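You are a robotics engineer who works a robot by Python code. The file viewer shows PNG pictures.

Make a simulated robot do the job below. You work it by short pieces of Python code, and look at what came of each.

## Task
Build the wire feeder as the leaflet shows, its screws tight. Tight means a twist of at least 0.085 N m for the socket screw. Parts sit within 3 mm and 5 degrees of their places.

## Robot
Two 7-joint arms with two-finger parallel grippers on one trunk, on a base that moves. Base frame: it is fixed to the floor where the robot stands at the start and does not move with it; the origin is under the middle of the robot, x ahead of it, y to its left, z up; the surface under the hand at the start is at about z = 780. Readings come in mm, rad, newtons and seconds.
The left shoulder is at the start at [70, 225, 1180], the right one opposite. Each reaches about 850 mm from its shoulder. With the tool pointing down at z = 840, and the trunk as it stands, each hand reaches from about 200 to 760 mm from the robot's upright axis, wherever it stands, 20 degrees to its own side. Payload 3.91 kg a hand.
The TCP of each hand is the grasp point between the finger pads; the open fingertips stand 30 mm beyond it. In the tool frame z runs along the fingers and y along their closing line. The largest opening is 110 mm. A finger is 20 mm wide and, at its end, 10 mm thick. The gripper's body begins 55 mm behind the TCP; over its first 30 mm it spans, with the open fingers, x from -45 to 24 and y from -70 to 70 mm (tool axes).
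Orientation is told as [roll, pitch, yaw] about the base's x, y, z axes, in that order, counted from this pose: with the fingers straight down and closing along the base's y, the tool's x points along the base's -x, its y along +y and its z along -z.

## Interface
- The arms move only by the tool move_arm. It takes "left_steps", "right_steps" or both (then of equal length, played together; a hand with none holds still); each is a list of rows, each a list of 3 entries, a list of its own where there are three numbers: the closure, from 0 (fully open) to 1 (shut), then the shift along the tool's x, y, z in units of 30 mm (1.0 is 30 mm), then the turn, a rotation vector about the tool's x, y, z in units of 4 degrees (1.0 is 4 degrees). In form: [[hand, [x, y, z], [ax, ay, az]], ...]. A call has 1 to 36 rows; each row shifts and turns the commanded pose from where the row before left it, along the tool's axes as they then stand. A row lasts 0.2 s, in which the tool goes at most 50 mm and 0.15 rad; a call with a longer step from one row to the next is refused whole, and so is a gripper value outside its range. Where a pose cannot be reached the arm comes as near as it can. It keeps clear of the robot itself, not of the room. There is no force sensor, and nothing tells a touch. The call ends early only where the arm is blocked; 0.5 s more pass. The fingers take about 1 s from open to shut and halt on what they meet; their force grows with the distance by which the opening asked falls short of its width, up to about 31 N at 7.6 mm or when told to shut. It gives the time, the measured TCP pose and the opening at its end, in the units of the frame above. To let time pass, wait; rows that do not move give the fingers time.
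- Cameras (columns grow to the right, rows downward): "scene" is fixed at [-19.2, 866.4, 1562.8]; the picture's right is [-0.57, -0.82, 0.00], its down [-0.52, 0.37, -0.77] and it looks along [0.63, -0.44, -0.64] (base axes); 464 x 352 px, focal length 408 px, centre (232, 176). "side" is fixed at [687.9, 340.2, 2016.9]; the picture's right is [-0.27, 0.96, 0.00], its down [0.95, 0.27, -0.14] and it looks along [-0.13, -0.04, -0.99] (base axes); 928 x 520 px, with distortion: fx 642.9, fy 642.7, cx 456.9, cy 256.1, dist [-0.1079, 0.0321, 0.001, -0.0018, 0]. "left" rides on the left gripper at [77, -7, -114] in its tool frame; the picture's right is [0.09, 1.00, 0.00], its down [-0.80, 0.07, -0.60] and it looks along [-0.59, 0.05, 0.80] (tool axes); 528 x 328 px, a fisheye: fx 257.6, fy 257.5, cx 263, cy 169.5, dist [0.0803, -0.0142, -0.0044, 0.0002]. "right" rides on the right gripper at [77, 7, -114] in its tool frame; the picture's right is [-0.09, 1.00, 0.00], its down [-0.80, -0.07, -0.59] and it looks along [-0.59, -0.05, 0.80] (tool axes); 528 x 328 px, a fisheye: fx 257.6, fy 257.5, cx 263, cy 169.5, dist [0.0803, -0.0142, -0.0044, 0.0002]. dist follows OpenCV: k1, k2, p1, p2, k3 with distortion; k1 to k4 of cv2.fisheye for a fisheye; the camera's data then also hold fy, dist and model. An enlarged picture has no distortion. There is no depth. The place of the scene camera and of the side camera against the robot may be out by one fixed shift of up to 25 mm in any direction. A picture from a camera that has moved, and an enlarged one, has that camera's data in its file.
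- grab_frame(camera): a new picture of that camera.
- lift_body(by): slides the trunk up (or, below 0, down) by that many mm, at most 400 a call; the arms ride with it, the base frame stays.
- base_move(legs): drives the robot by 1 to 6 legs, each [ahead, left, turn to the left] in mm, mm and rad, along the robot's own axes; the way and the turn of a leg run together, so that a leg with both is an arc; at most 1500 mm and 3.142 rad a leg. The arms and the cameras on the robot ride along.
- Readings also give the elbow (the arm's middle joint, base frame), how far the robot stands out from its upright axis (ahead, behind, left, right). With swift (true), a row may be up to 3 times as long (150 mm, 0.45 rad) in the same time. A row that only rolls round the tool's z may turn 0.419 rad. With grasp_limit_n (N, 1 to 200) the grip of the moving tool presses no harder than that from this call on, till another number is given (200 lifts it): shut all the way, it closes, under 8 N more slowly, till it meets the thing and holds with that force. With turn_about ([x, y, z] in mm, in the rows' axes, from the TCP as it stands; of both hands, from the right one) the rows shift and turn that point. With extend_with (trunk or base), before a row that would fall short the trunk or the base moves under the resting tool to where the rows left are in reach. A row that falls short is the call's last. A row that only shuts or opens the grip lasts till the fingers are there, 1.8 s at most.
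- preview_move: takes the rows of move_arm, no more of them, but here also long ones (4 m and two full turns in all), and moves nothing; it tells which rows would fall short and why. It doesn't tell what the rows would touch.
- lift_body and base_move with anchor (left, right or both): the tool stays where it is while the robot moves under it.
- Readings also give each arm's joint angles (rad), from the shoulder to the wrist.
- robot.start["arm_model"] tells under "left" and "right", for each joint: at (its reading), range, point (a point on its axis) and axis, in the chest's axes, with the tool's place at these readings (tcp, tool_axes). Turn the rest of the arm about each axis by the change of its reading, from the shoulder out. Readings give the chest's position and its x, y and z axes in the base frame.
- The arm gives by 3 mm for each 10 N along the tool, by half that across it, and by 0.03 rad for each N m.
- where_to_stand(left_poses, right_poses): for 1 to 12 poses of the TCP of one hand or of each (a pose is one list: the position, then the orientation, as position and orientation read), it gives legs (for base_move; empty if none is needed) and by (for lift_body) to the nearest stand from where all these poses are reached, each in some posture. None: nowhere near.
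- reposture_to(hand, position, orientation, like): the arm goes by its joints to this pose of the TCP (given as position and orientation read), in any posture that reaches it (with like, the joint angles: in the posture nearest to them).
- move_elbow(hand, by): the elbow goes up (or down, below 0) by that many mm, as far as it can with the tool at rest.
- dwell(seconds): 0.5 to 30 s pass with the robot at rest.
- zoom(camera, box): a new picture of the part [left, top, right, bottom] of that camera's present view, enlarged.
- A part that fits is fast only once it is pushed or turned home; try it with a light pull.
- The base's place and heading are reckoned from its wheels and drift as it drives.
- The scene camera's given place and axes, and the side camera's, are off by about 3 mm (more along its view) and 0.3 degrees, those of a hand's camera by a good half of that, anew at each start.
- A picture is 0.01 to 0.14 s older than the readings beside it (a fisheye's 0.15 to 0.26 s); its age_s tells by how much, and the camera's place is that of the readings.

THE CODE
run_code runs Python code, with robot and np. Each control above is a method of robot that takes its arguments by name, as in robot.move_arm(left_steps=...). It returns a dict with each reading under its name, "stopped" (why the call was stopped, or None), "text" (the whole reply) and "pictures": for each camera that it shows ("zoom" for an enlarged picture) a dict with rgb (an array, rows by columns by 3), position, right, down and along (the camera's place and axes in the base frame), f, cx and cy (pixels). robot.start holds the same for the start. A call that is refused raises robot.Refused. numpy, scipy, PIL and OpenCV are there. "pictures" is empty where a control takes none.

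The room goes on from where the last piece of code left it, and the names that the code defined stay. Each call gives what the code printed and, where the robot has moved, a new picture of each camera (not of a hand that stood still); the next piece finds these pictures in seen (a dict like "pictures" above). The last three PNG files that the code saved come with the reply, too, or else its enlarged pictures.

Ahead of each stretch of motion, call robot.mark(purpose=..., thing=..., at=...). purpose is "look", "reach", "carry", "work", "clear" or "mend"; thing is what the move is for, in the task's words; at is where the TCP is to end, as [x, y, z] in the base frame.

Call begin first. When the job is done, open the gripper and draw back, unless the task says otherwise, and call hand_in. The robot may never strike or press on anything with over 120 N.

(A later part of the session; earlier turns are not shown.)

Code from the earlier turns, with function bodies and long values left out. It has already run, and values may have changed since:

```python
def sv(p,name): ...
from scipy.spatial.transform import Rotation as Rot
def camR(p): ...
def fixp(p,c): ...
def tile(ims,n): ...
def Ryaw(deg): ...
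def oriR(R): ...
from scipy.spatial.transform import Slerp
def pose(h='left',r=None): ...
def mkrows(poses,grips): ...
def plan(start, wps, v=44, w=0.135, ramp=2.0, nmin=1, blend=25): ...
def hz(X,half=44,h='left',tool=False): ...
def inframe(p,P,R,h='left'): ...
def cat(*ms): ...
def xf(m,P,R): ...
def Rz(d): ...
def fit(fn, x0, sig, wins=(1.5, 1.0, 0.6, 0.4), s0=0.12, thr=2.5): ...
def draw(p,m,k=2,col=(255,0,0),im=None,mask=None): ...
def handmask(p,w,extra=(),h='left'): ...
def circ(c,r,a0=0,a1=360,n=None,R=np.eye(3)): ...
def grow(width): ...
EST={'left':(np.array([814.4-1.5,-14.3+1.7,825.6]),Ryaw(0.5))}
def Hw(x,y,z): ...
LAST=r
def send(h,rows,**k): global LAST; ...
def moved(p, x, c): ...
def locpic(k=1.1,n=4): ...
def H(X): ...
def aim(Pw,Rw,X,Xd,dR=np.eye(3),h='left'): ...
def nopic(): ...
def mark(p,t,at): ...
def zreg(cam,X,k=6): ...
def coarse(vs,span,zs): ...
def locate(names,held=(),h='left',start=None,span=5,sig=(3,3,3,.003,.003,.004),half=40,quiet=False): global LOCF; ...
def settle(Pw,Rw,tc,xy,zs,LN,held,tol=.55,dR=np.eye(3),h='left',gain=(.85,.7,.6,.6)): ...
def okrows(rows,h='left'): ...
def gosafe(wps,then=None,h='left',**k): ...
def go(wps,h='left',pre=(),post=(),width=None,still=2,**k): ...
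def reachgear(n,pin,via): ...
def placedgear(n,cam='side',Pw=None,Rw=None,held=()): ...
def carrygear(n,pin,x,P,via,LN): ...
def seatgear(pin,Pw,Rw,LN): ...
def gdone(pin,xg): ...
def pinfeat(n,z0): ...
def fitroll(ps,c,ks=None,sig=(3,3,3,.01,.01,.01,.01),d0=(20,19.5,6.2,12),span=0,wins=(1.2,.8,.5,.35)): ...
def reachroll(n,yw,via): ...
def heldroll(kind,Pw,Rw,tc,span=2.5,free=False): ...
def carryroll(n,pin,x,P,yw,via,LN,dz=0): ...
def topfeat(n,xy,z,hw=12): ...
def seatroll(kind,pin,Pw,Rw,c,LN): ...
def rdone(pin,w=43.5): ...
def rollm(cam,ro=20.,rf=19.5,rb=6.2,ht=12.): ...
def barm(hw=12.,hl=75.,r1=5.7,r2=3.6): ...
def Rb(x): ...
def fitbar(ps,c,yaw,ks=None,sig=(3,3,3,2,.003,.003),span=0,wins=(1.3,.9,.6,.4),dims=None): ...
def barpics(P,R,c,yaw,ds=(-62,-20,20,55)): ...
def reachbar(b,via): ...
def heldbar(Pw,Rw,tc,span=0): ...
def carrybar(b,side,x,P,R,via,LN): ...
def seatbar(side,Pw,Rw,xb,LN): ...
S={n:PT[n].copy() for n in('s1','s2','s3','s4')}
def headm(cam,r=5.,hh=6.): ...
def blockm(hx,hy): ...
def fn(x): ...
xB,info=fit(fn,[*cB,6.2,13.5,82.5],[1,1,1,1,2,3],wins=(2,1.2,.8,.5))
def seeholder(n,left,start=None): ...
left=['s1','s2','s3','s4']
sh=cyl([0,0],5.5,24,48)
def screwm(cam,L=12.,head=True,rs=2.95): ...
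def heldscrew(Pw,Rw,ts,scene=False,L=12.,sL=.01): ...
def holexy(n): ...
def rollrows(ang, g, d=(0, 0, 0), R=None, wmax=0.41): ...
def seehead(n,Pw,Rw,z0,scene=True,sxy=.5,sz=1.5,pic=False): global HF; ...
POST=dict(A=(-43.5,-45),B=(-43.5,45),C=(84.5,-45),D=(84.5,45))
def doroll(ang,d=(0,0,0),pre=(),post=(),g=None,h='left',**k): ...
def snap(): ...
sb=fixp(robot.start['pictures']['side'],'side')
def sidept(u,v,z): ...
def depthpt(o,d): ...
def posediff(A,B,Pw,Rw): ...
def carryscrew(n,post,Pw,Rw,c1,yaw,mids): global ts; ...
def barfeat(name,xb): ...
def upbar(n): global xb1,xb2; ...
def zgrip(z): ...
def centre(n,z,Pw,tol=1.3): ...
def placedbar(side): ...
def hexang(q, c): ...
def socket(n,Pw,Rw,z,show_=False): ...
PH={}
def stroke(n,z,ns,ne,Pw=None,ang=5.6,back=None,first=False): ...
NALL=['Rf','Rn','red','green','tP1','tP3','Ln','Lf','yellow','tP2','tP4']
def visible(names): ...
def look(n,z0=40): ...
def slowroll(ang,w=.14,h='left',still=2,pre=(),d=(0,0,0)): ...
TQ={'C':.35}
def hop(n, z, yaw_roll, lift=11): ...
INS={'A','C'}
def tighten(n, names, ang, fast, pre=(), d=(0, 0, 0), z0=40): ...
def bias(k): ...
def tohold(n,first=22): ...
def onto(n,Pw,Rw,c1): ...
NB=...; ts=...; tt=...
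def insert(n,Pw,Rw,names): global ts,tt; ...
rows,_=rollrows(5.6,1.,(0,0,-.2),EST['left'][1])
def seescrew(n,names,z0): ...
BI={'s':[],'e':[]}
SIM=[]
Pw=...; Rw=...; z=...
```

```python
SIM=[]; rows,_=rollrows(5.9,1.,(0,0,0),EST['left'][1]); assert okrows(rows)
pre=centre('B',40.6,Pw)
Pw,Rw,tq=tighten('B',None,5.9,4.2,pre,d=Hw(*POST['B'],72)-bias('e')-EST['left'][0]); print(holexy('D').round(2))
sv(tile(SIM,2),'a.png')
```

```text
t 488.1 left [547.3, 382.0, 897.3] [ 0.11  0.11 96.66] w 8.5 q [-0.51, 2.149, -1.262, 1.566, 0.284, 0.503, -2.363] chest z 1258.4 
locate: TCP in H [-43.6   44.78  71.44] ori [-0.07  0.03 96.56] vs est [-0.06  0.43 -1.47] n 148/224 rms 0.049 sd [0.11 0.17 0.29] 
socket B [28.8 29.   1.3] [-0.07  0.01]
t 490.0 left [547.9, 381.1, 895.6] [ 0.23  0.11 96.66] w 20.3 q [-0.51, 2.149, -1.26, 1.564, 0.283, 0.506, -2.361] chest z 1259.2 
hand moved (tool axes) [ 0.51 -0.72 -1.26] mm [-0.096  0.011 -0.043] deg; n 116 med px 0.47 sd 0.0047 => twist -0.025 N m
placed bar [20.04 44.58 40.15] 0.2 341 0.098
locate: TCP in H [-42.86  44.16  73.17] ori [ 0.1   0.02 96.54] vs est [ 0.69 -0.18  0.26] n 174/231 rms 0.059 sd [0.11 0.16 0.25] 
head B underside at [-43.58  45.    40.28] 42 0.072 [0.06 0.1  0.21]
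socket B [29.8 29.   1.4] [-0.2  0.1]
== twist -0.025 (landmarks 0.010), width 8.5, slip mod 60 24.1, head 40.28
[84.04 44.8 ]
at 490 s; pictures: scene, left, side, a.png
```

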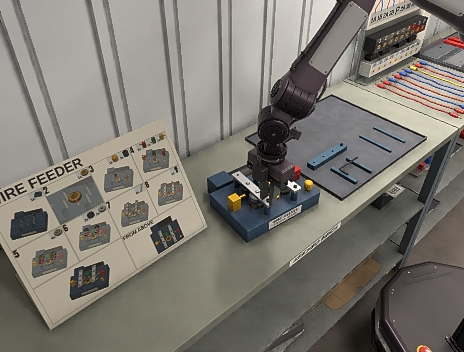

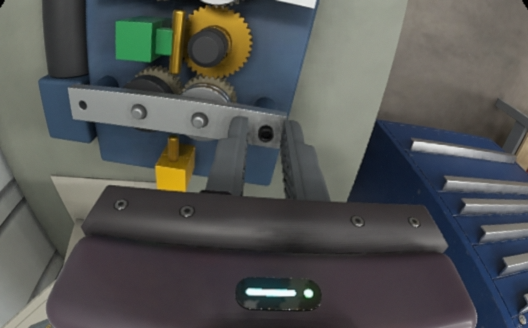

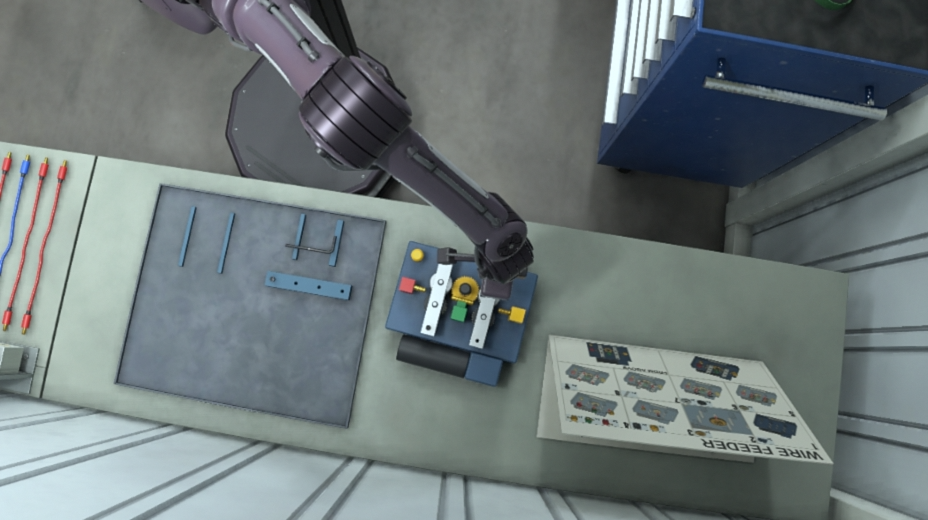

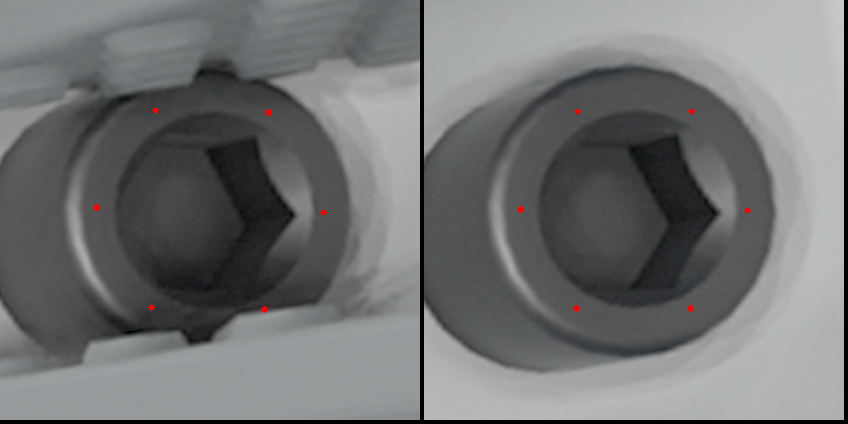

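```python
def tighten(n,names,ang,fast,pre=(),d=(0,0,0),z0=40):
    P,R=EST['left']; mark('work','socket screw',Hw(*POST[n],72)); rows=list(pre)+[[1.,[0,0,0],[0,0,0]]]
    if fast>0:
        r_,Rc=rollrows(fast,1.,d,R); rows+=r_; P=P+np.array(d,float)
    tail=[.08,.04,.02]; rest=ang-fast-sum(tail); m=int(np.ceil(rest/.145)); rows+=[[1.,[0,0,0],[0,0,float(np.degrees(a)/4)]] for a in [rest/m]*m+tail]
    send('left',rows+[[1.,[0,0,0],[0,0,0]]]); EST['left']=(P,R@Rot.from_rotvec([0,0,ang]).as_matrix())
    nm=names or visible(NALL)
    Pw,Rw=locate(nm,[sh],start=(EST['left'][0]+bias('e'),pose()[1])); y0=np.degrees(oriR(Rw))[2]; p0,im=socket(n,Pw,Rw,z0); SIM.append(im); A=snap(); w=LAST['left_width']
    send('left',grow(20)); B=snap(); x=posediff(A,B,Pw,Rw)
    Pw,Rw,zm_=seescrew(n,nm,z0); ph,im=socket(n,Pw,Rw,z0); SIM.append(im); BI['e'].append(Pw-EST['left'][0])
    print('== twist %.3f (landmarks %.3f), width %.1f, slip mod 60 %.1f, head %.2f'%(x[5]/.03,np.radians((y0-np.degrees(oriR(Rw))[2]+180)%360-180)/.03,w,(ph-(PH[n]-np.degrees(ang))+10)%60-10,zm_)); PH[n]=ph
    return Pw,Rw,x[5]/.03
print(LAST['text'].split('\n')[11]); rows,_=rollrows(.45,1.,(0,0,0),EST['left'][1]); assert okrows(rows)
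SIM=[]; Pw,Rw,tq=tighten('B',None,.45,0); sv(tile(SIM,2),'a.png')
```

```text
left joints allow a turn about the tool's z of: [1.047, -6.283]
t 492.4 left [548.4, 381.4, 897.3] [ 0.17  0.06 71.16] w 7.6 q [-0.628, 2.168, -1.243, 1.557, 0.394, 0.485, -2.733] chest z 1258.8 
locate: TCP in H [-43.92  44.69  72.66] ori [ 0.   -0.01 71.7 ] vs est [-0.38  0.34 -0.25] n 204/269 rms 0.059 sd [0.09 0.12 0.19] 
socket B [14.8 14.   1.3] [-0.23  0.06]
t 493.4 left [547.1, 381.7, 896.5] [ 0.17  0.29 71.1 ] w 19.7 q [-0.628, 2.166, -1.243, 1.555, 0.394, 0.487, -2.735] chest z 1258.6 
hand moved (tool axes) [-1.6  -0.03  2.18] mm [-0.076  0.062  0.621] deg; n 122 med px 1.37 sd 0.0077 => twist 0.361 N m
placed bar [20.03 44.58 40.15] 0.14 332 0.095
locate: TCP in H [-43.41  46.31  70.93] ori [ 0.11  0.19 70.98] vs est [ 0.12  1.97 -1.99] n 214/277 rms 0.058 sd [0.08 0.11 0.16] 
head B underside at [-43.54  45.01  40.02] 36 0.073 [0.07 0.1  0.22]
socket B [15.1 15.   1.6] [-0.17 -0.01]
== twist 0.361 (landmarks 0.417), width 7.6, slip mod 60 11.1, head 40.02
at 493 s; pictures: scene, left, side, a.png
```

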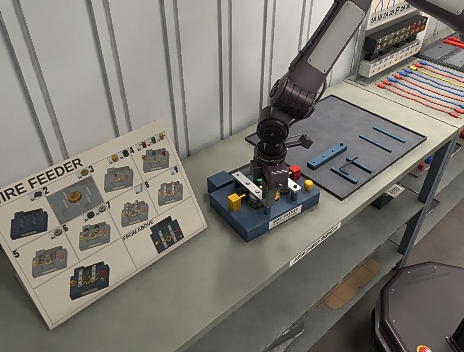

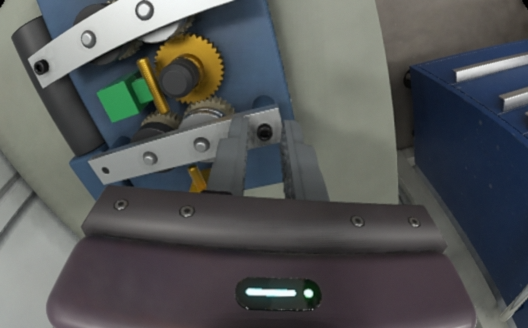

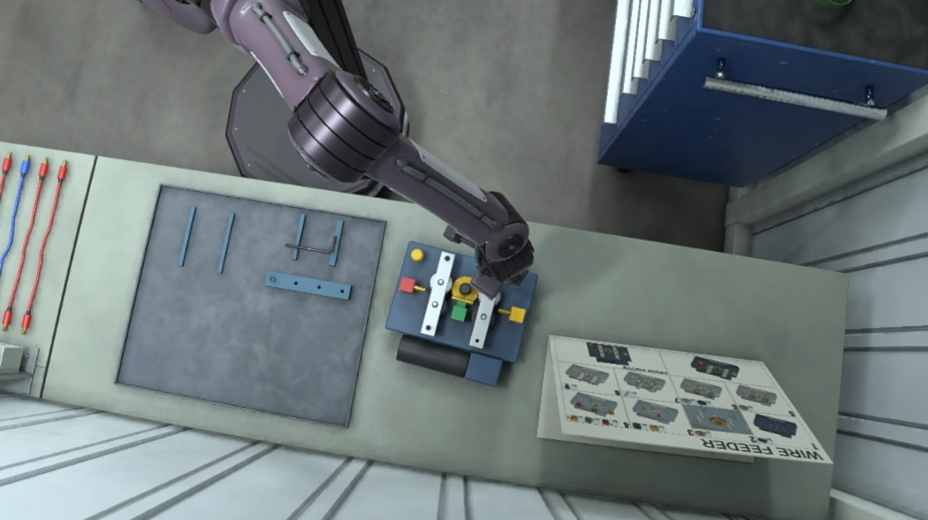

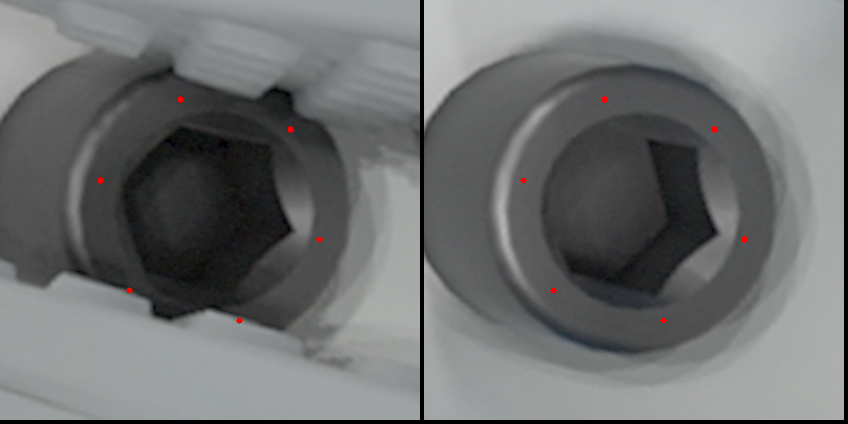

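```python
TQ['B']=.36
def tohold(n,first=22,yaw=6.2):
    P,R=EST['left']; hv=S[n]+[0,0,40]; mark('reach','socket screw',S[n]+[0,0,24.6]); y0=np.degrees(oriR(R))[2]; turn=(yaw-y0)%360
    mid=np.array([P[0]+.55*(hv[0]-P[0]),185,920.])
    gosafe([(P+[0,0,first],Ryaw(y0+.05*turn)),(mid,Ryaw(y0+.52*turn)),(hv,Ryaw(yaw))],width=22,blend=14,still=2,w=.147,ramp=1.5)
tohold('s4',yaw=-22)
Pw,Rw,c1,F=seeholder('s4',left)
upbar('A'); upbar('B'); print({n:holexy(n).round(2) for n in 'ABCD'}); [seehead(n,None,None,40,sxy=.05) for n in 'ACB']
sv(tile([draw(p,m,.7,mask=k) for p,m,k in F],5),'a.png')
```

```text
t 500.7 left [666.0, -20.4, 847.8] [ -0.06  -0.06 -22.17] w 20.8 q [0.49, 1.218, -0.791, 1.854, -1.389, -0.375, 1.997] chest z 1259.9 
   reading-est [-1.6 -3.4  0.8] [-0.07 -0.03 -0.17]
holder: TCP over block 45.87 ori [ -0.03  -0.04 -22.26] 84 0.008 [0.25 0.22 0.31] | screw in tool [-2.77  1.84 45.87] [-0.05 -0.27  4.96  5.97] 45 0.014
placed bar [ 21.2  -44.77  40.05] 0.67 419 0.104
placed bar [20.07 44.61 40.15] 0.12 452 0.1
{'A': array([-42.79, -45.52]), 'B': array([-43.93,  44.48]), 'C': array([ 85.2 , -44.03]), 'D': array([84.07, 44.74])}
head A underside at [-43.5  -45.    39.92] 45 0.092 [0.05 0.05 0.1 ]
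head C underside at [ 84.5  -45.    39.84] 43 0.1 [0.05 0.05 0.11]
head B underside at [-43.5   45.    39.82] 45 0.088 [0.05 0.05 0.11]
at 501 s; pictures: scene, left, side, a.png
```

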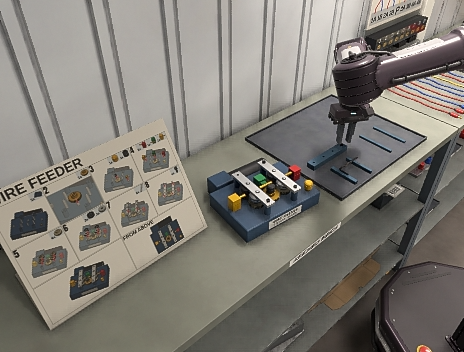

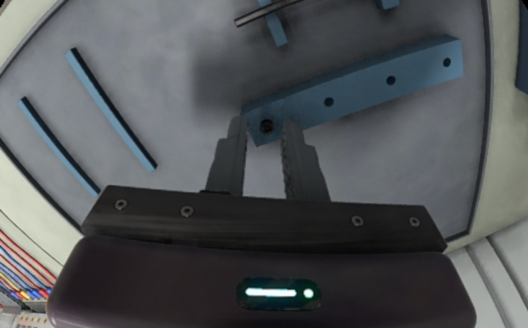

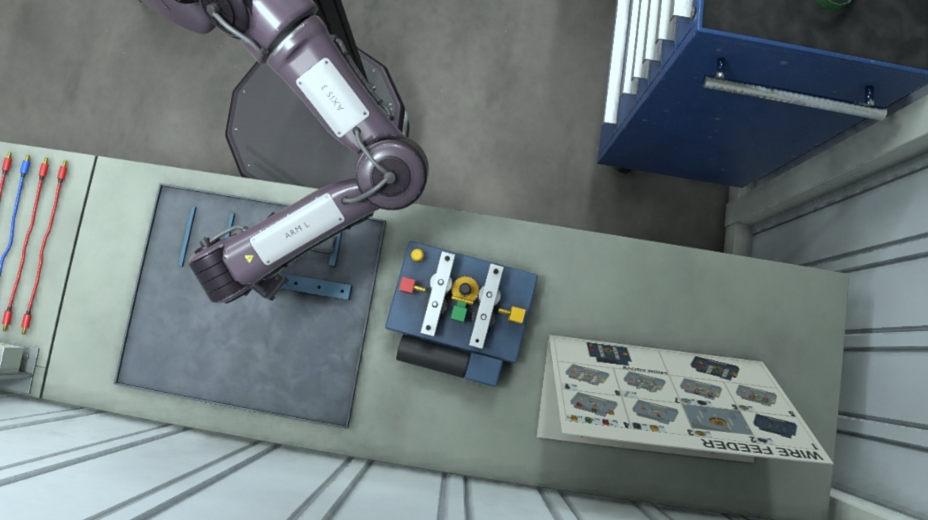

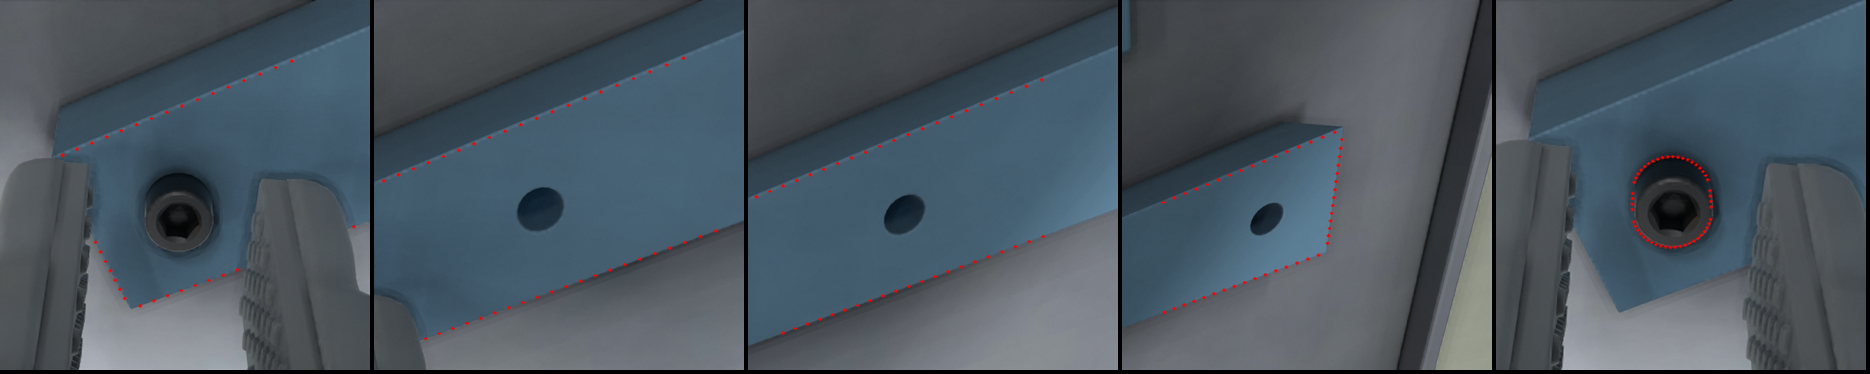

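```python
Pw,Rw,c1,F=onto('s4',Pw,Rw,c1); e=Rw.T@(c1-Pw)
R=EST['left'][1]; Rp=Ryaw(72); tg=Hw(*POST['D'],89.7); sl=Slerp([0,1],Rot.from_matrix([R,Rp]))
ps=plan((Pw,R),[(Pw+[0,0,31],R),(np.array([670,185,932.]),sl(.55).as_matrix()),(tg+[0,0,9],Rp),(tg,Rp),(tg-[0,0,17],Rp)],blend=12,ramp=1.6)
rows=mkrows(ps,[1.]*(len(ps)-1)); r2,_=rollrows(5.8,1.,(0,0,0),Rp); print(len(rows),len(r2),robot.preview_move(left_steps=(rows+r2)[:36])['text']); nopic()
```

```text
t 502.0 left [668.8, -19.4, 833.5] [ -0.06  -0.17 -22.35] w 20.9 q [0.522, 1.21, -0.862, 1.815, -1.34, -0.379, 1.967] chest z 1259.1 
   reading-est [ 1.5 -2.   1.3] [-0.12 -0.14 -0.35]
holder: TCP over block 28.2 ori [ -0.06  -0.17 -22.35] 132 0.013 [0.21 0.41 0.45] | screw in tool [-0.3  -1.54 28.2 ] [0.02 0.16 5.   6.  ] 7 0.043
16 16 every row is in reach
at 502 s; pictures: scene, left, side, z.png
```

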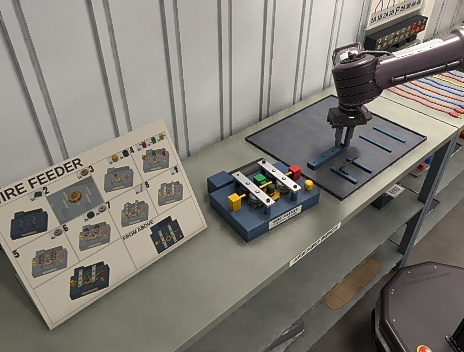

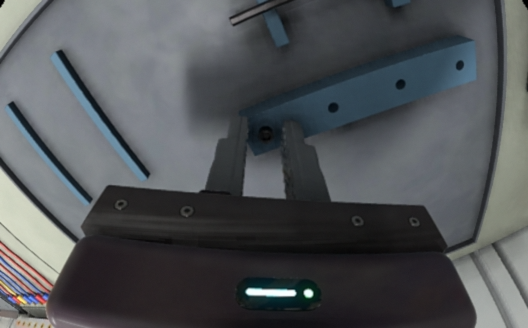

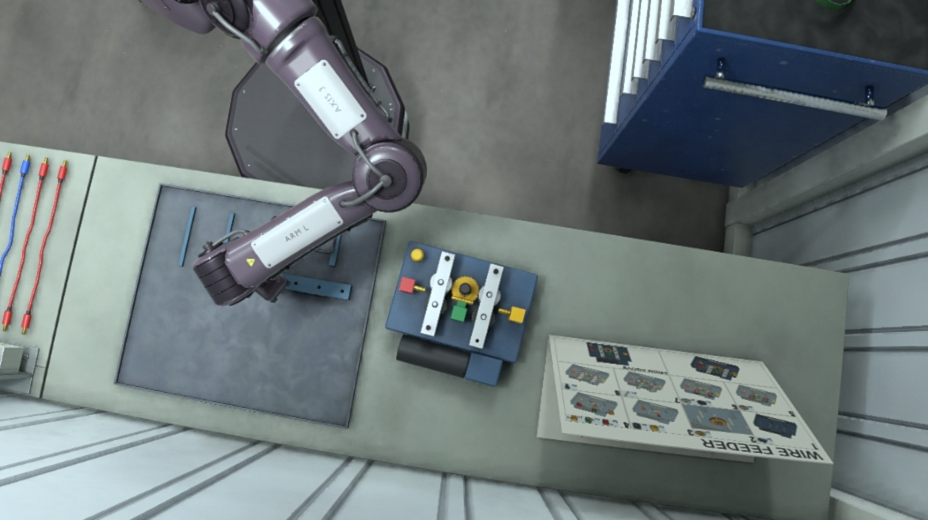

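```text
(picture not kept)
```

```python
P,R=EST['left'][0].copy(),pose()[1]; w=LAST['left_width']; c=xB[:3]; Rm=Rz(xB[3]); vs=[]
for y in(-67.5,-22.5,22.5,67.5):
    p=hz(c+Rm@[0,y,0],38); p['rgb']=(255*(p['rgb']/255.)**.6).astype(np.uint8); q=inframe(p,P,R); m=blockm(xB[4],xB[5]); o=np.abs(m[0][:,1]-y)<24; m=(m[0][o],m[1][o])
    m=cat(m,xf(headm(Rm.T@(q['position']-c)-[0,y,0]),np.array([0,y,0]),np.eye(3)) if y==-67.5 else circ([0,y,0],3.4,n=24))
    vs.append((q,xf(m,c,Rm),handmask(p,w)))
d0=coarse(vs,3,np.arange(-2,2.1,.5)); f=lambda x:[(moved(p,x,P),m,k) for p,m,k in vs]
x,info=fit(f,[*d0,0,0,0],(2,2,2,.003,.003,.004),wins=(1.,.7,.5,.35),thr=1.); Pw=P+x[:3]; Rw=Rot.from_rotvec(x[3:]).as_matrix()@R
c1=c+Rm@[0,-67.5,0]; print(d0,x.round(3),info,'screw in tool',(Rw.T@(c1-Pw)).round(2))
sv(tile([draw(p,m,.85,mask=k) for p,m,k in f(x)],4),'a.png')
```

```text
[ 0.   0.  -0.5] [-0.092 -0.072 -0.517  0.001  0.003 -0.   ] {'n': 223, 'rms': 0.076, 'sd': array([0.162, 0.08 , 0.231, 0.002, 0.003, 0.001])} screw in tool [-0.34  0.63 30.18]
at 502 s; pictures: a.png
```

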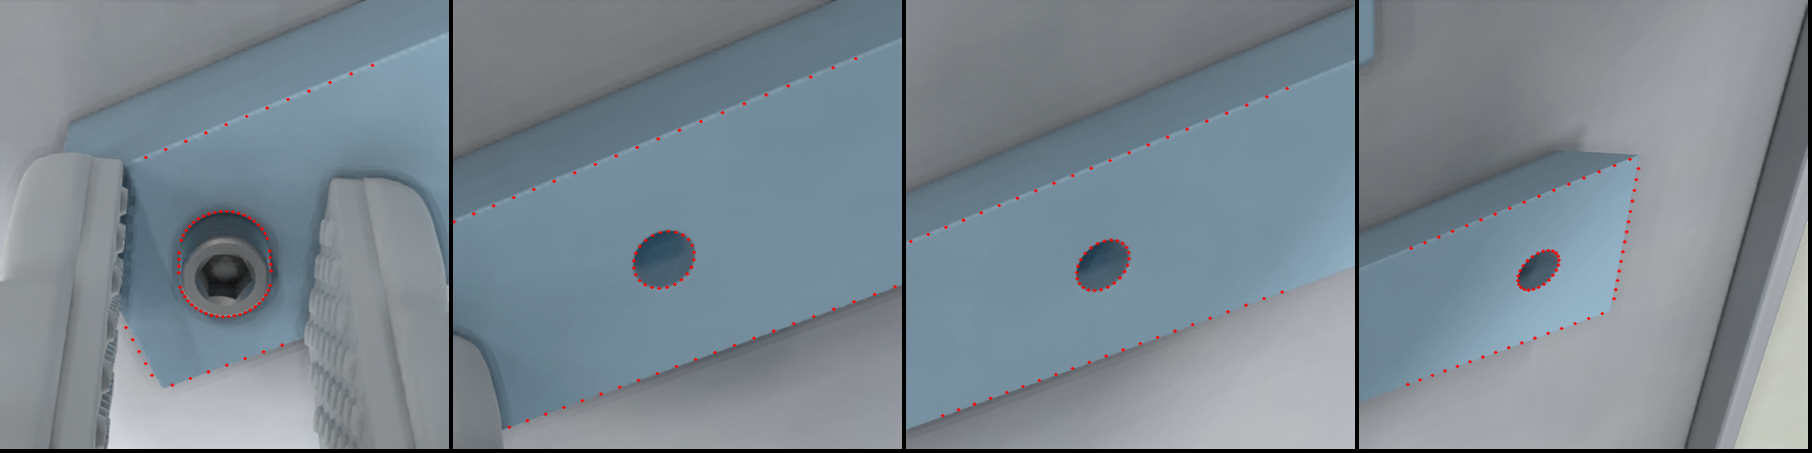

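```python
carryscrew('s4','D',Pw,Rw,c1,72,[((670,185,932),.55)])
ND=visible(NALL); print(ND); Pw,Rw=locate(ND,[sh]); cc,tip,F=heldscrew(Pw,Rw,ts,scene=True,L=12.3,sL=.01); ts=Rw.T@(cc-Pw); tt=Rw.T@(tip-Pw)
sv(locpic(.8,5),'a.png'); sv(tile([draw(F[0][0],F[0][1],1,mask=F[0][2]),draw(F[1][0],F[1][1],3,mask=F[1][2])[250:800,400:1000]],2),'b.png')
```

```text
t 502.8 left [668.5, -19.5, 833.8] [ -0.17  -0.06 -22.35] w 8.8 q [0.522, 1.208, -0.862, 1.813, -1.342, -0.377, 1.969] chest z 1259.1 
t 507.1 left [677.0, 385.3, 911.8] [-0.29  0.06 71.68] w 8.8 q [0.501, 1.688, -1.045, 1.03, -1.136, 0.361, 2.628] chest z 1256.3 
   reading-est [ 2.7 -0.  -1.4] [-0.14 -0.25 -0.32]
['green', 'Ln', 'Lf', 'yellow', 'tP2', 'tP4']
locate: TCP in H [85.67 47.06 86.54] ori [-0.27  0.12 71.6 ] vs est [ 1.67  2.67 -2.64] n 158/221 rms 0.063 sd [0.12 0.1  0.25] 
held screw: head in tool [-0.49 -0.02 30.22] tip in tool [-0.66  0.03 42.52] lean [ 0.  -0.7] L 12.3 tip H [86.01 47.55 44.02] 63 0.059 [0.17 0.08 0.28 0.01 0.01 0.01]
at 507 s; pictures: scene, left, side, a.png, b.png
```

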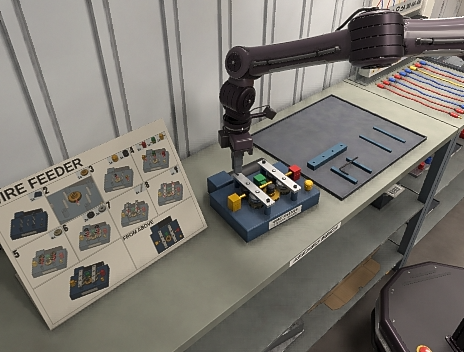

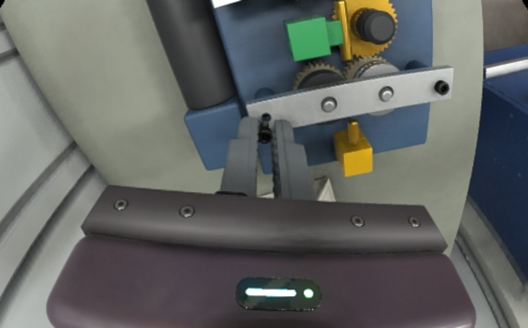

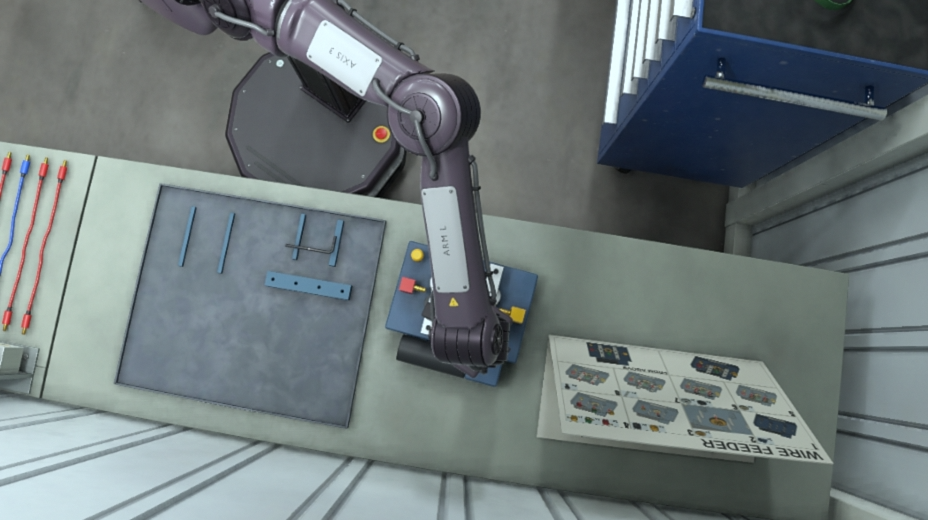

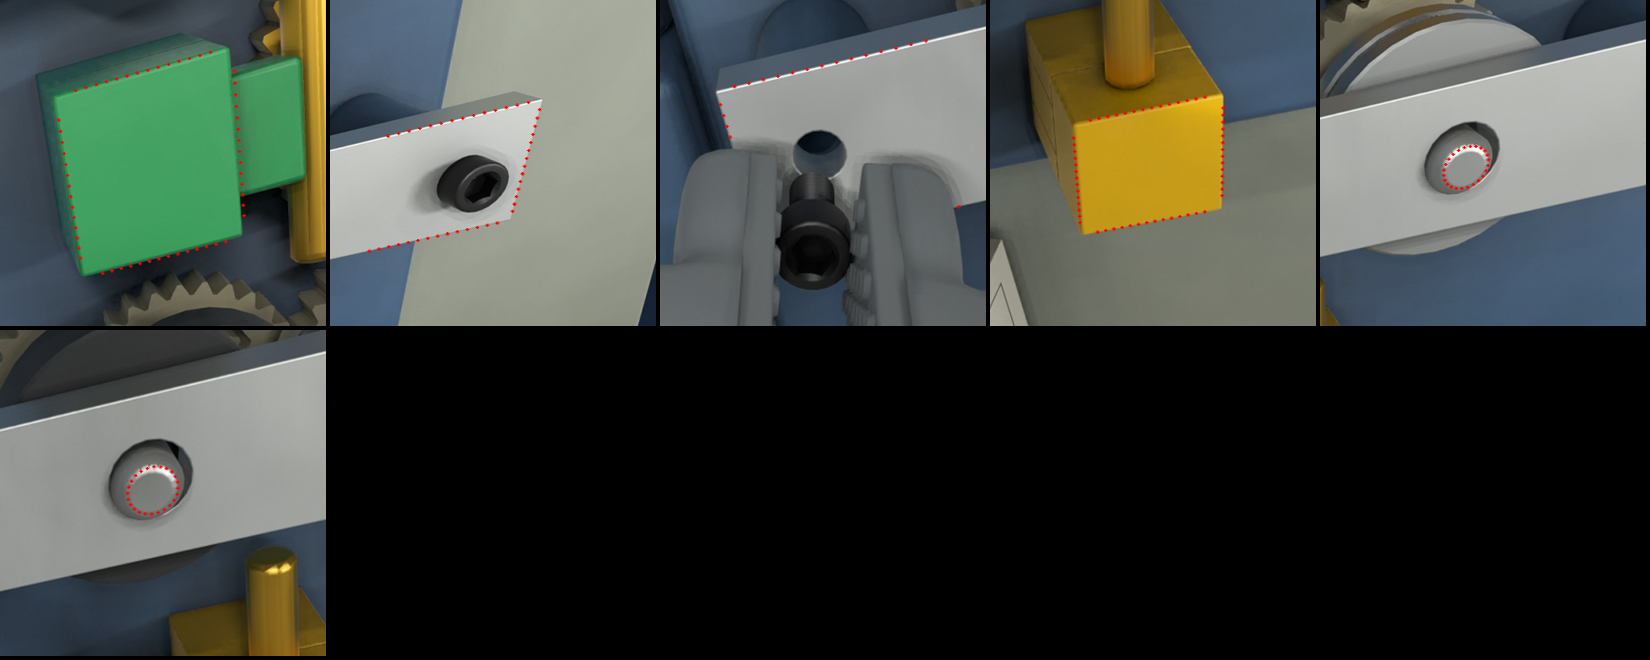

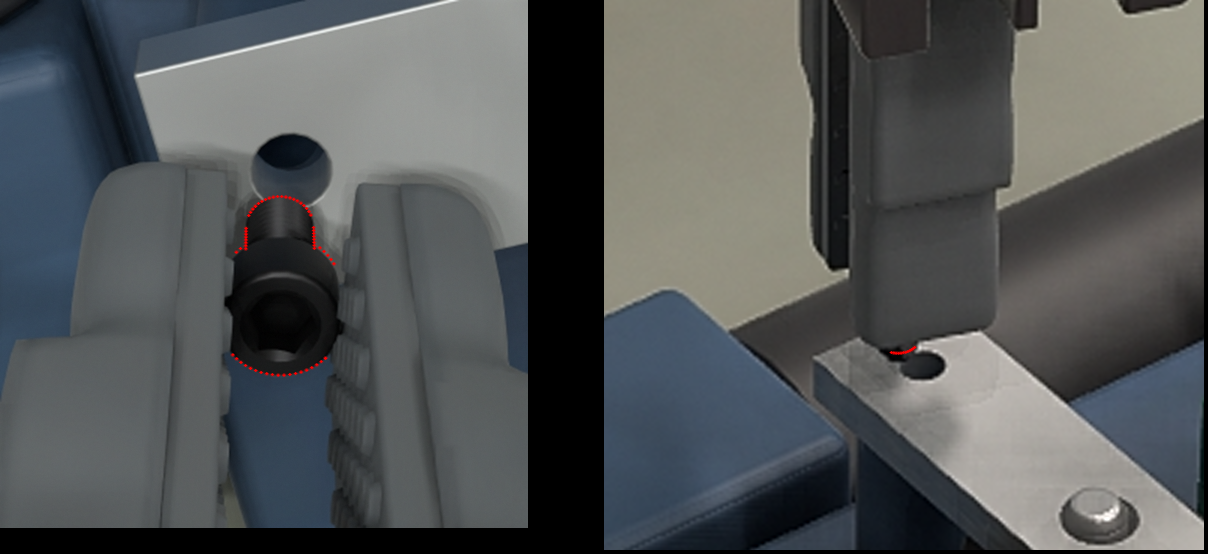

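```python
_upbar=upbar
def upbar(n):
    if n!='D': _upbar(n)
Pw,Rw,c=insert('D',Pw,Rw,ND)
rows,_=rollrows(5.6,1.,(0,0,-.2),EST['left'][1]); print(okrows(rows))
sv(tile([hz([0,0,34],26,tool=True)['rgb'],zreg('scene',Hw(84.5,45,45))['rgb']],2),'a.png')
```

```text
t 508.2 left [674.5, 383.4, 911.7] [-0.17  0.06 71.79] w 8.8 q [0.503, 1.698, -1.056, 1.052, -1.129, 0.363, 2.646] chest z 1256.3 
   reading-est [-0.  -2.3  2.6] [-0.11 -0.15 -0.21]
locate: TCP in H [84.67 44.82 86.13] ori [-0.09  0.1  71.72] vs est [0.47 0.05 1.02] n 161/219 rms 0.058 sd [0.1  0.1  0.27] 
   part at [84.89 45.37 43.62]
off 0.78
t 509.6 left [674.7, 382.1, 903.5] [-0.17  0.06 71.79] w 8.8 q [0.497, 1.682, -1.059, 1.042, -1.115, 0.36, 2.649] chest z 1256.3 
   reading-est [-0.  -3.4  1. ] [-0.11 -0.15 -0.21]
locate: TCP in H [84.68 43.04 78.93] ori [-0.13  0.11 71.61] vs est [ 0.33 -1.52  0.41] n 150/217 rms 0.057 sd [0.09 0.1  0.28] 
tip [84.92 43.57 36.41]
t 510.3 left [676.3, 382.7, 903.9] [-0.17  0.11 71.68] w 8.8 q [0.497, 1.679, -1.056, 1.035, -1.122, 0.36, 2.642] chest z 1256.3 
   reading-est [ 1.6 -2.3  2.1] [-0.16 -0.13 -0.32]
locate: TCP in H [84.93 43.99 78.77] ori [-0.2   0.13 71.59] vs est [ 0.57 -0.12  0.95] n 165/216 rms 0.064 sd [0.1  0.11 0.28] 
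tip [85.23 44.48 36.25]
t 511.4 left [675.3, 381.7, 901.2] [-0.29  0.06 71.79] w 8.7 q [0.492, 1.663, -1.054, 1.012, -1.117, 0.36, 2.635] chest z 1256.2 
   reading-est [ 0.5 -3.5  4.7] [-0.14 -0.25 -0.21]
locate: TCP in H [84.39 44.48 76.22] ori [-0.29  0.09 71.61] vs est [-0.11  0.18  3.71] n 169/218 rms 0.064 sd [0.09 0.09 0.23] 
tip [84.76 44.98 33.71] press 3.71
True
at 511 s; pictures: scene, left, side, a.png
```

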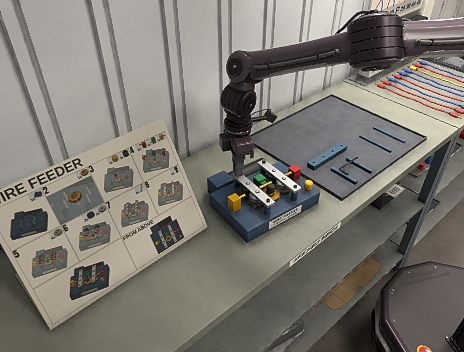

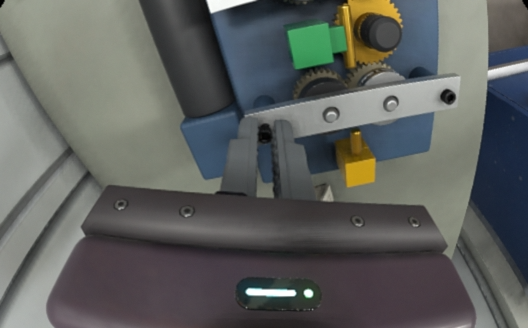

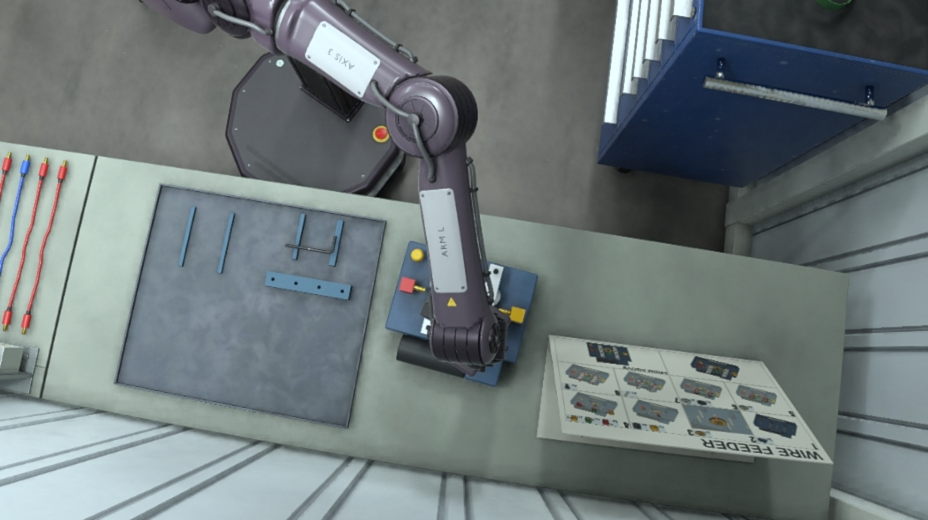

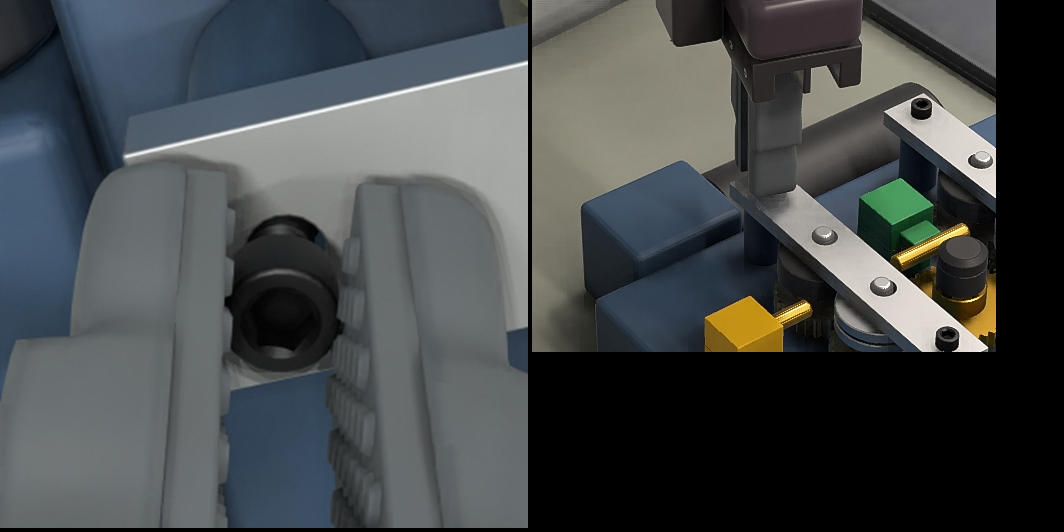

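```python
sc=fixp(robot.start['pictures']['scene'],'scene')
def tri(us,uc):
    o1=sb['position']; d1=sidept(*us,0)-o1; o2=sc['position']; d2=np.array([(uc[0]-sc['cx'])/sc['f'],(uc[1]-sc['cy'])/sc['f'],1])@camR(sc)
    t=np.linalg.lstsq(np.stack([d1,-d2],1),o2-o1,rcond=None)[0]; return (o1+t[0]*d1).round(0),(o2+t[1]*d2).round(0)
a,b=tri((549,336),(208,228)),tri((560,442),(165,119)); print(a,b,tri((538,437),(172,150)))
cD=Hw(84.5,45,73); dmin=min(np.linalg.norm((a[0]+t*(b[0]-a[0]))[:2]-cD[:2]) for t in np.linspace(0,1,20)); print('leaflet edge from axis',dmin)
assert dmin>125
BI={'s':[],'e':[]}; SIM=[]
Pw,Rw,z=stroke('D',45.3,None,None,first=True)
sv(tile([draw(HF[0][0],HF[0][1],1,mask=HF[0][2]),SIM[-1]],2),'a.png')
```

```text
(array([627., 517., 779.]), array([625., 515., 779.])) (array([ 789.,  540., 1036.]), array([ 781.,  528., 1033.])) (array([801., 523., 929.]), array([794., 513., 927.]))
leaflet edge from axis 136.5302898272618
t 515.7 left [677.1, 382.5, 897.4] [  0.23   0.29 111.1 ] w 19.8 q [-0.25, 1.826, -0.691, 1.14, -0.742, 0.586, -2.653] chest z 1259.1 
locate: TCP in H [85.   44.77 71.3 ] ori [  0.2    0.19 110.98] vs est [ 0.5   0.48 -1.02] n 143/230 rms 0.069 sd [0.1  0.13 0.21] 
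head D underside at [84.56 45.03 44.31] 32 0.069 [0.08 0.09 0.21]
socket D [13.7 14.   1.4] [ 0.21 -0.  ]
t 519.2 left [675.0, 381.5, 898.8] [ 0.23  0.11 71.62] w 19.8 q [0.534, 1.665, -1.096, 1.025, -1.117, 0.353, 2.635] chest z 1259.1 
locate: TCP in H [84.04 44.87 74.75] ori [ 0.3   0.06 71.36] vs est [ 0.04  0.34 -0.98] n 167/228 rms 0.059 sd [0.08 0.1  0.24] 
head D underside at [84.55 44.99 44.54] 32 0.073 [0.07 0.1  0.23]
socket D [15.2 15.   1.6] [ 0.27 -0.05]
== expected 44.41 seen [44.31 44.54] slip (mod 60) 0
at 519 s; pictures: scene, left, side, a.png
```

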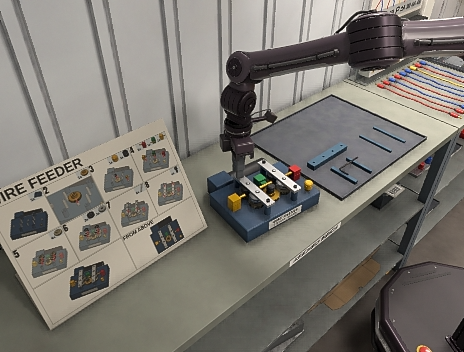

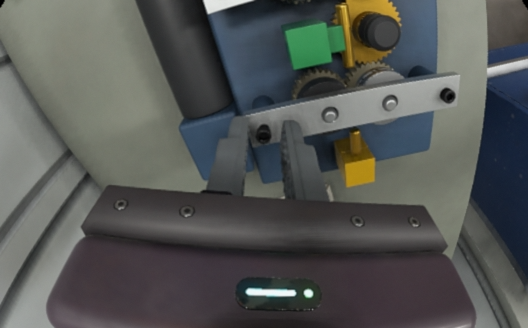

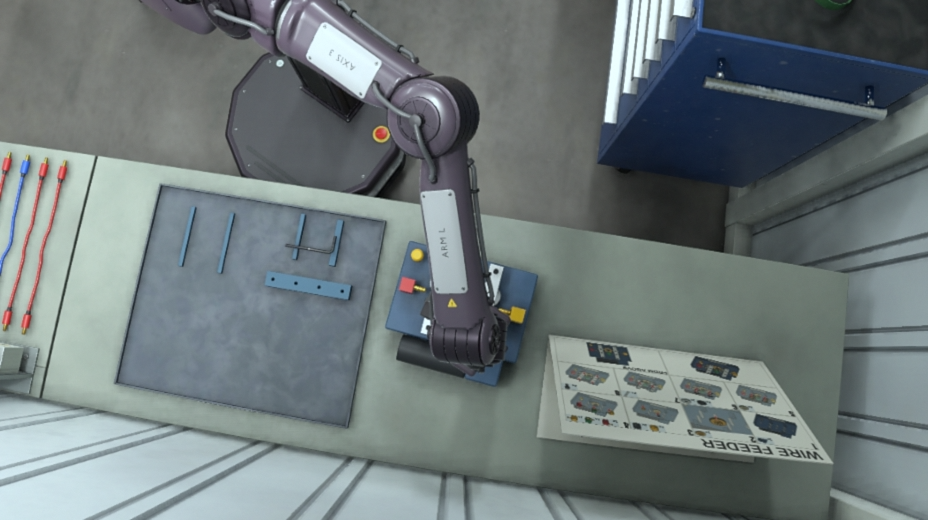

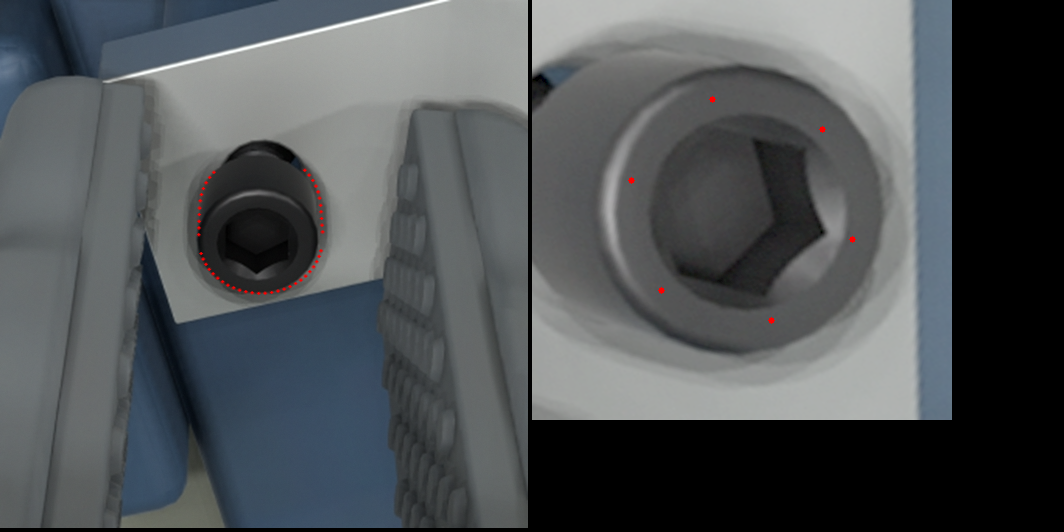

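```python
z=44.4; SIM=[]
for i in range(4):
    rows,_=rollrows(5.9,1.,(0,0,0),EST['left'][1]); a=5.85 if okrows(rows) else 5.6
    Pw,Rw,z=stroke('D',z,None,None,Pw,ang=a)
sv(tile(SIM,4),'a.png')
```

```text
t 524.4 left [675.1, 381.7, 898.3] [ 0.06  0.   96.43] w 20.4 q [-0.363, 1.899, -0.723, 1.185, -0.562, 0.642, -2.77] chest z 1259.1 
locate: TCP in H [83.47 44.52 74.15] ori [ 0.    0.01 96.21] vs est [-0.67 -0.06 -0.81] n 166/237 rms 0.066 sd [0.08 0.13 0.21] 
head D underside at [84.53 45.01 43.46] 38 0.056 [0.06 0.1  0.21]
socket D [39.2 39.   1.6] [ 0.17 -0.02]
t 528.2 left [674.6, 384.3, 898.4] [-0.06  0.34 71.73] w 20.4 q [0.527, 1.663, -1.089, 1.016, -1.119, 0.36, 2.632] chest z 1259.1 
locate: TCP in H [84.52 45.22 74.81] ori [-0.1   0.36 71.6 ] vs est [-0.01  0.49  0.1 ] n 164/229 rms 0.057 sd [0.09 0.1  0.21] 
head D underside at [84.52 45.   43.46] 35 0.064 [0.07 0.1  0.22]
socket D [39.4 38.   1.3] [ 0.12 -0.09]
== expected 43.47 seen [43.46 43.46] slip (mod 60) -0.6
t 532.8 left [676.1, 383.2, 898.5] [ 0.    0.29 96.31] w 20.0 q [-0.384, 1.883, -0.698, 1.168, -0.567, 0.642, -2.779] chest z 1261.9 
locate: TCP in H [84.83 44.94 72.91] ori [-0.04  0.23 96.06] vs est [ 0.28  0.23 -0.87] n 162/237 rms 0.065 sd [0.09 0.13 0.23] 
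head D underside at [84.51 45.   42.44] 33 0.054 [0.07 0.1  0.22]
socket D [2.  2.  1.3] [ 0.15 -0.07]
t 536.5 left [675.4, 384.2, 898.4] [ 0.11 -0.17 72.02] w 20.0 q [0.456, 1.662, -1.045, 1.023, -1.089, 0.363, 2.658] chest z 1261.9 
locate: TCP in H [85.27 45.03 72.35] ori [ 0.08  0.17 71.5 ] vs est [ 0.79  0.37 -1.12] n 156/229 rms 0.062 sd [0.09 0.11 0.21] 
head D underside at [84.55 44.99 42.52] 35 0.061 [0.06 0.1  0.22]
socket D [3.7 4.  1.4] [ 0.19 -0.09]
== expected 42.54 seen [42.44 42.52] slip (mod 60) -0.6
t 541.2 left [675.2, 381.9, 896.5] [ 0.17  0.   96.43] w 20.5 q [-0.407, 1.915, -0.717, 1.192, -0.513, 0.653, -2.728] chest z 1256.7 
locate: TCP in H [84.9  43.92 70.7 ] ori [ 0.03 -0.1  96.38] vs est [ 0.52 -0.8  -2.22] n 162/233 rms 0.067 sd [0.09 0.13 0.21] 
head D underside at [84.53 45.01 41.59] 40 0.059 [0.06 0.1  0.21]
socket D [30.7 30.   1.5] [ 0.13 -0.01]
t 544.8 left [673.7, 382.8, 897.4] [ 0.06  0.23 72.02] w 20.5 q [0.489, 1.669, -1.066, 1.028, -1.107, 0.363, 2.651] chest z 1256.7 
locate: TCP in H [83.04 44.5  72.24] ori [ 0.06  0.33 71.51] vs est [-1.23 -0.29 -1.06] n 164/224 rms 0.063 sd [0.09 0.11 0.23] 
head D underside at [84.54 44.99 41.73] 37 0.053 [0.06 0.1  0.22]
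socket D [29.5 30.   1.6] [ 0.17 -0.01]
== expected 41.61 seen [41.59 41.73] slip (mod 60) 0.9
   centring by [0.85 0.3  0.1 ]
t 549.6 left [676.5, 384.1, 897.5] [-0.06  0.23 96.49] w 19.8 q [-0.407, 1.906, -0.71, 1.178, -0.52, 0.658, -2.738] chest z 1257.8 
locate: TCP in H [85.9  45.33 72.34] ori [-0.14  0.18 96.2 ] vs est [ 1.47  0.4  -0.39] n 161/245 rms 0.069 sd [0.09 0.11 0.2 ] 
head D underside at [84.6  45.02 40.58] 31 0.09 [0.08 0.1  0.25]
socket D [49.  50.   1.5] [ 0.38 -0.04]
t 553.2 left [675.9, 382.7, 897.9] [ 0.23  0.17 71.85] w 19.8 q [0.492, 1.658, -1.058, 1.009, -1.122, 0.356, 2.632] chest z 1257.8 
locate: TCP in H [84.26 45.08 73.  ] ori [ 0.37  0.34 71.24] vs est [-0.14  0.24 -0.28] n 162/227 rms 0.06 sd [0.08 0.1  0.23] 
head D underside at [84.6  44.98 40.84] 32 0.079 [0.08 0.1  0.24]
socket D [51.  51.   1.2] [ 0.34 -0.06]
== expected 40.68 seen [40.58 40.84] slip (mod 60) -3.3
at 553 s; pictures: scene, side, a.png
```

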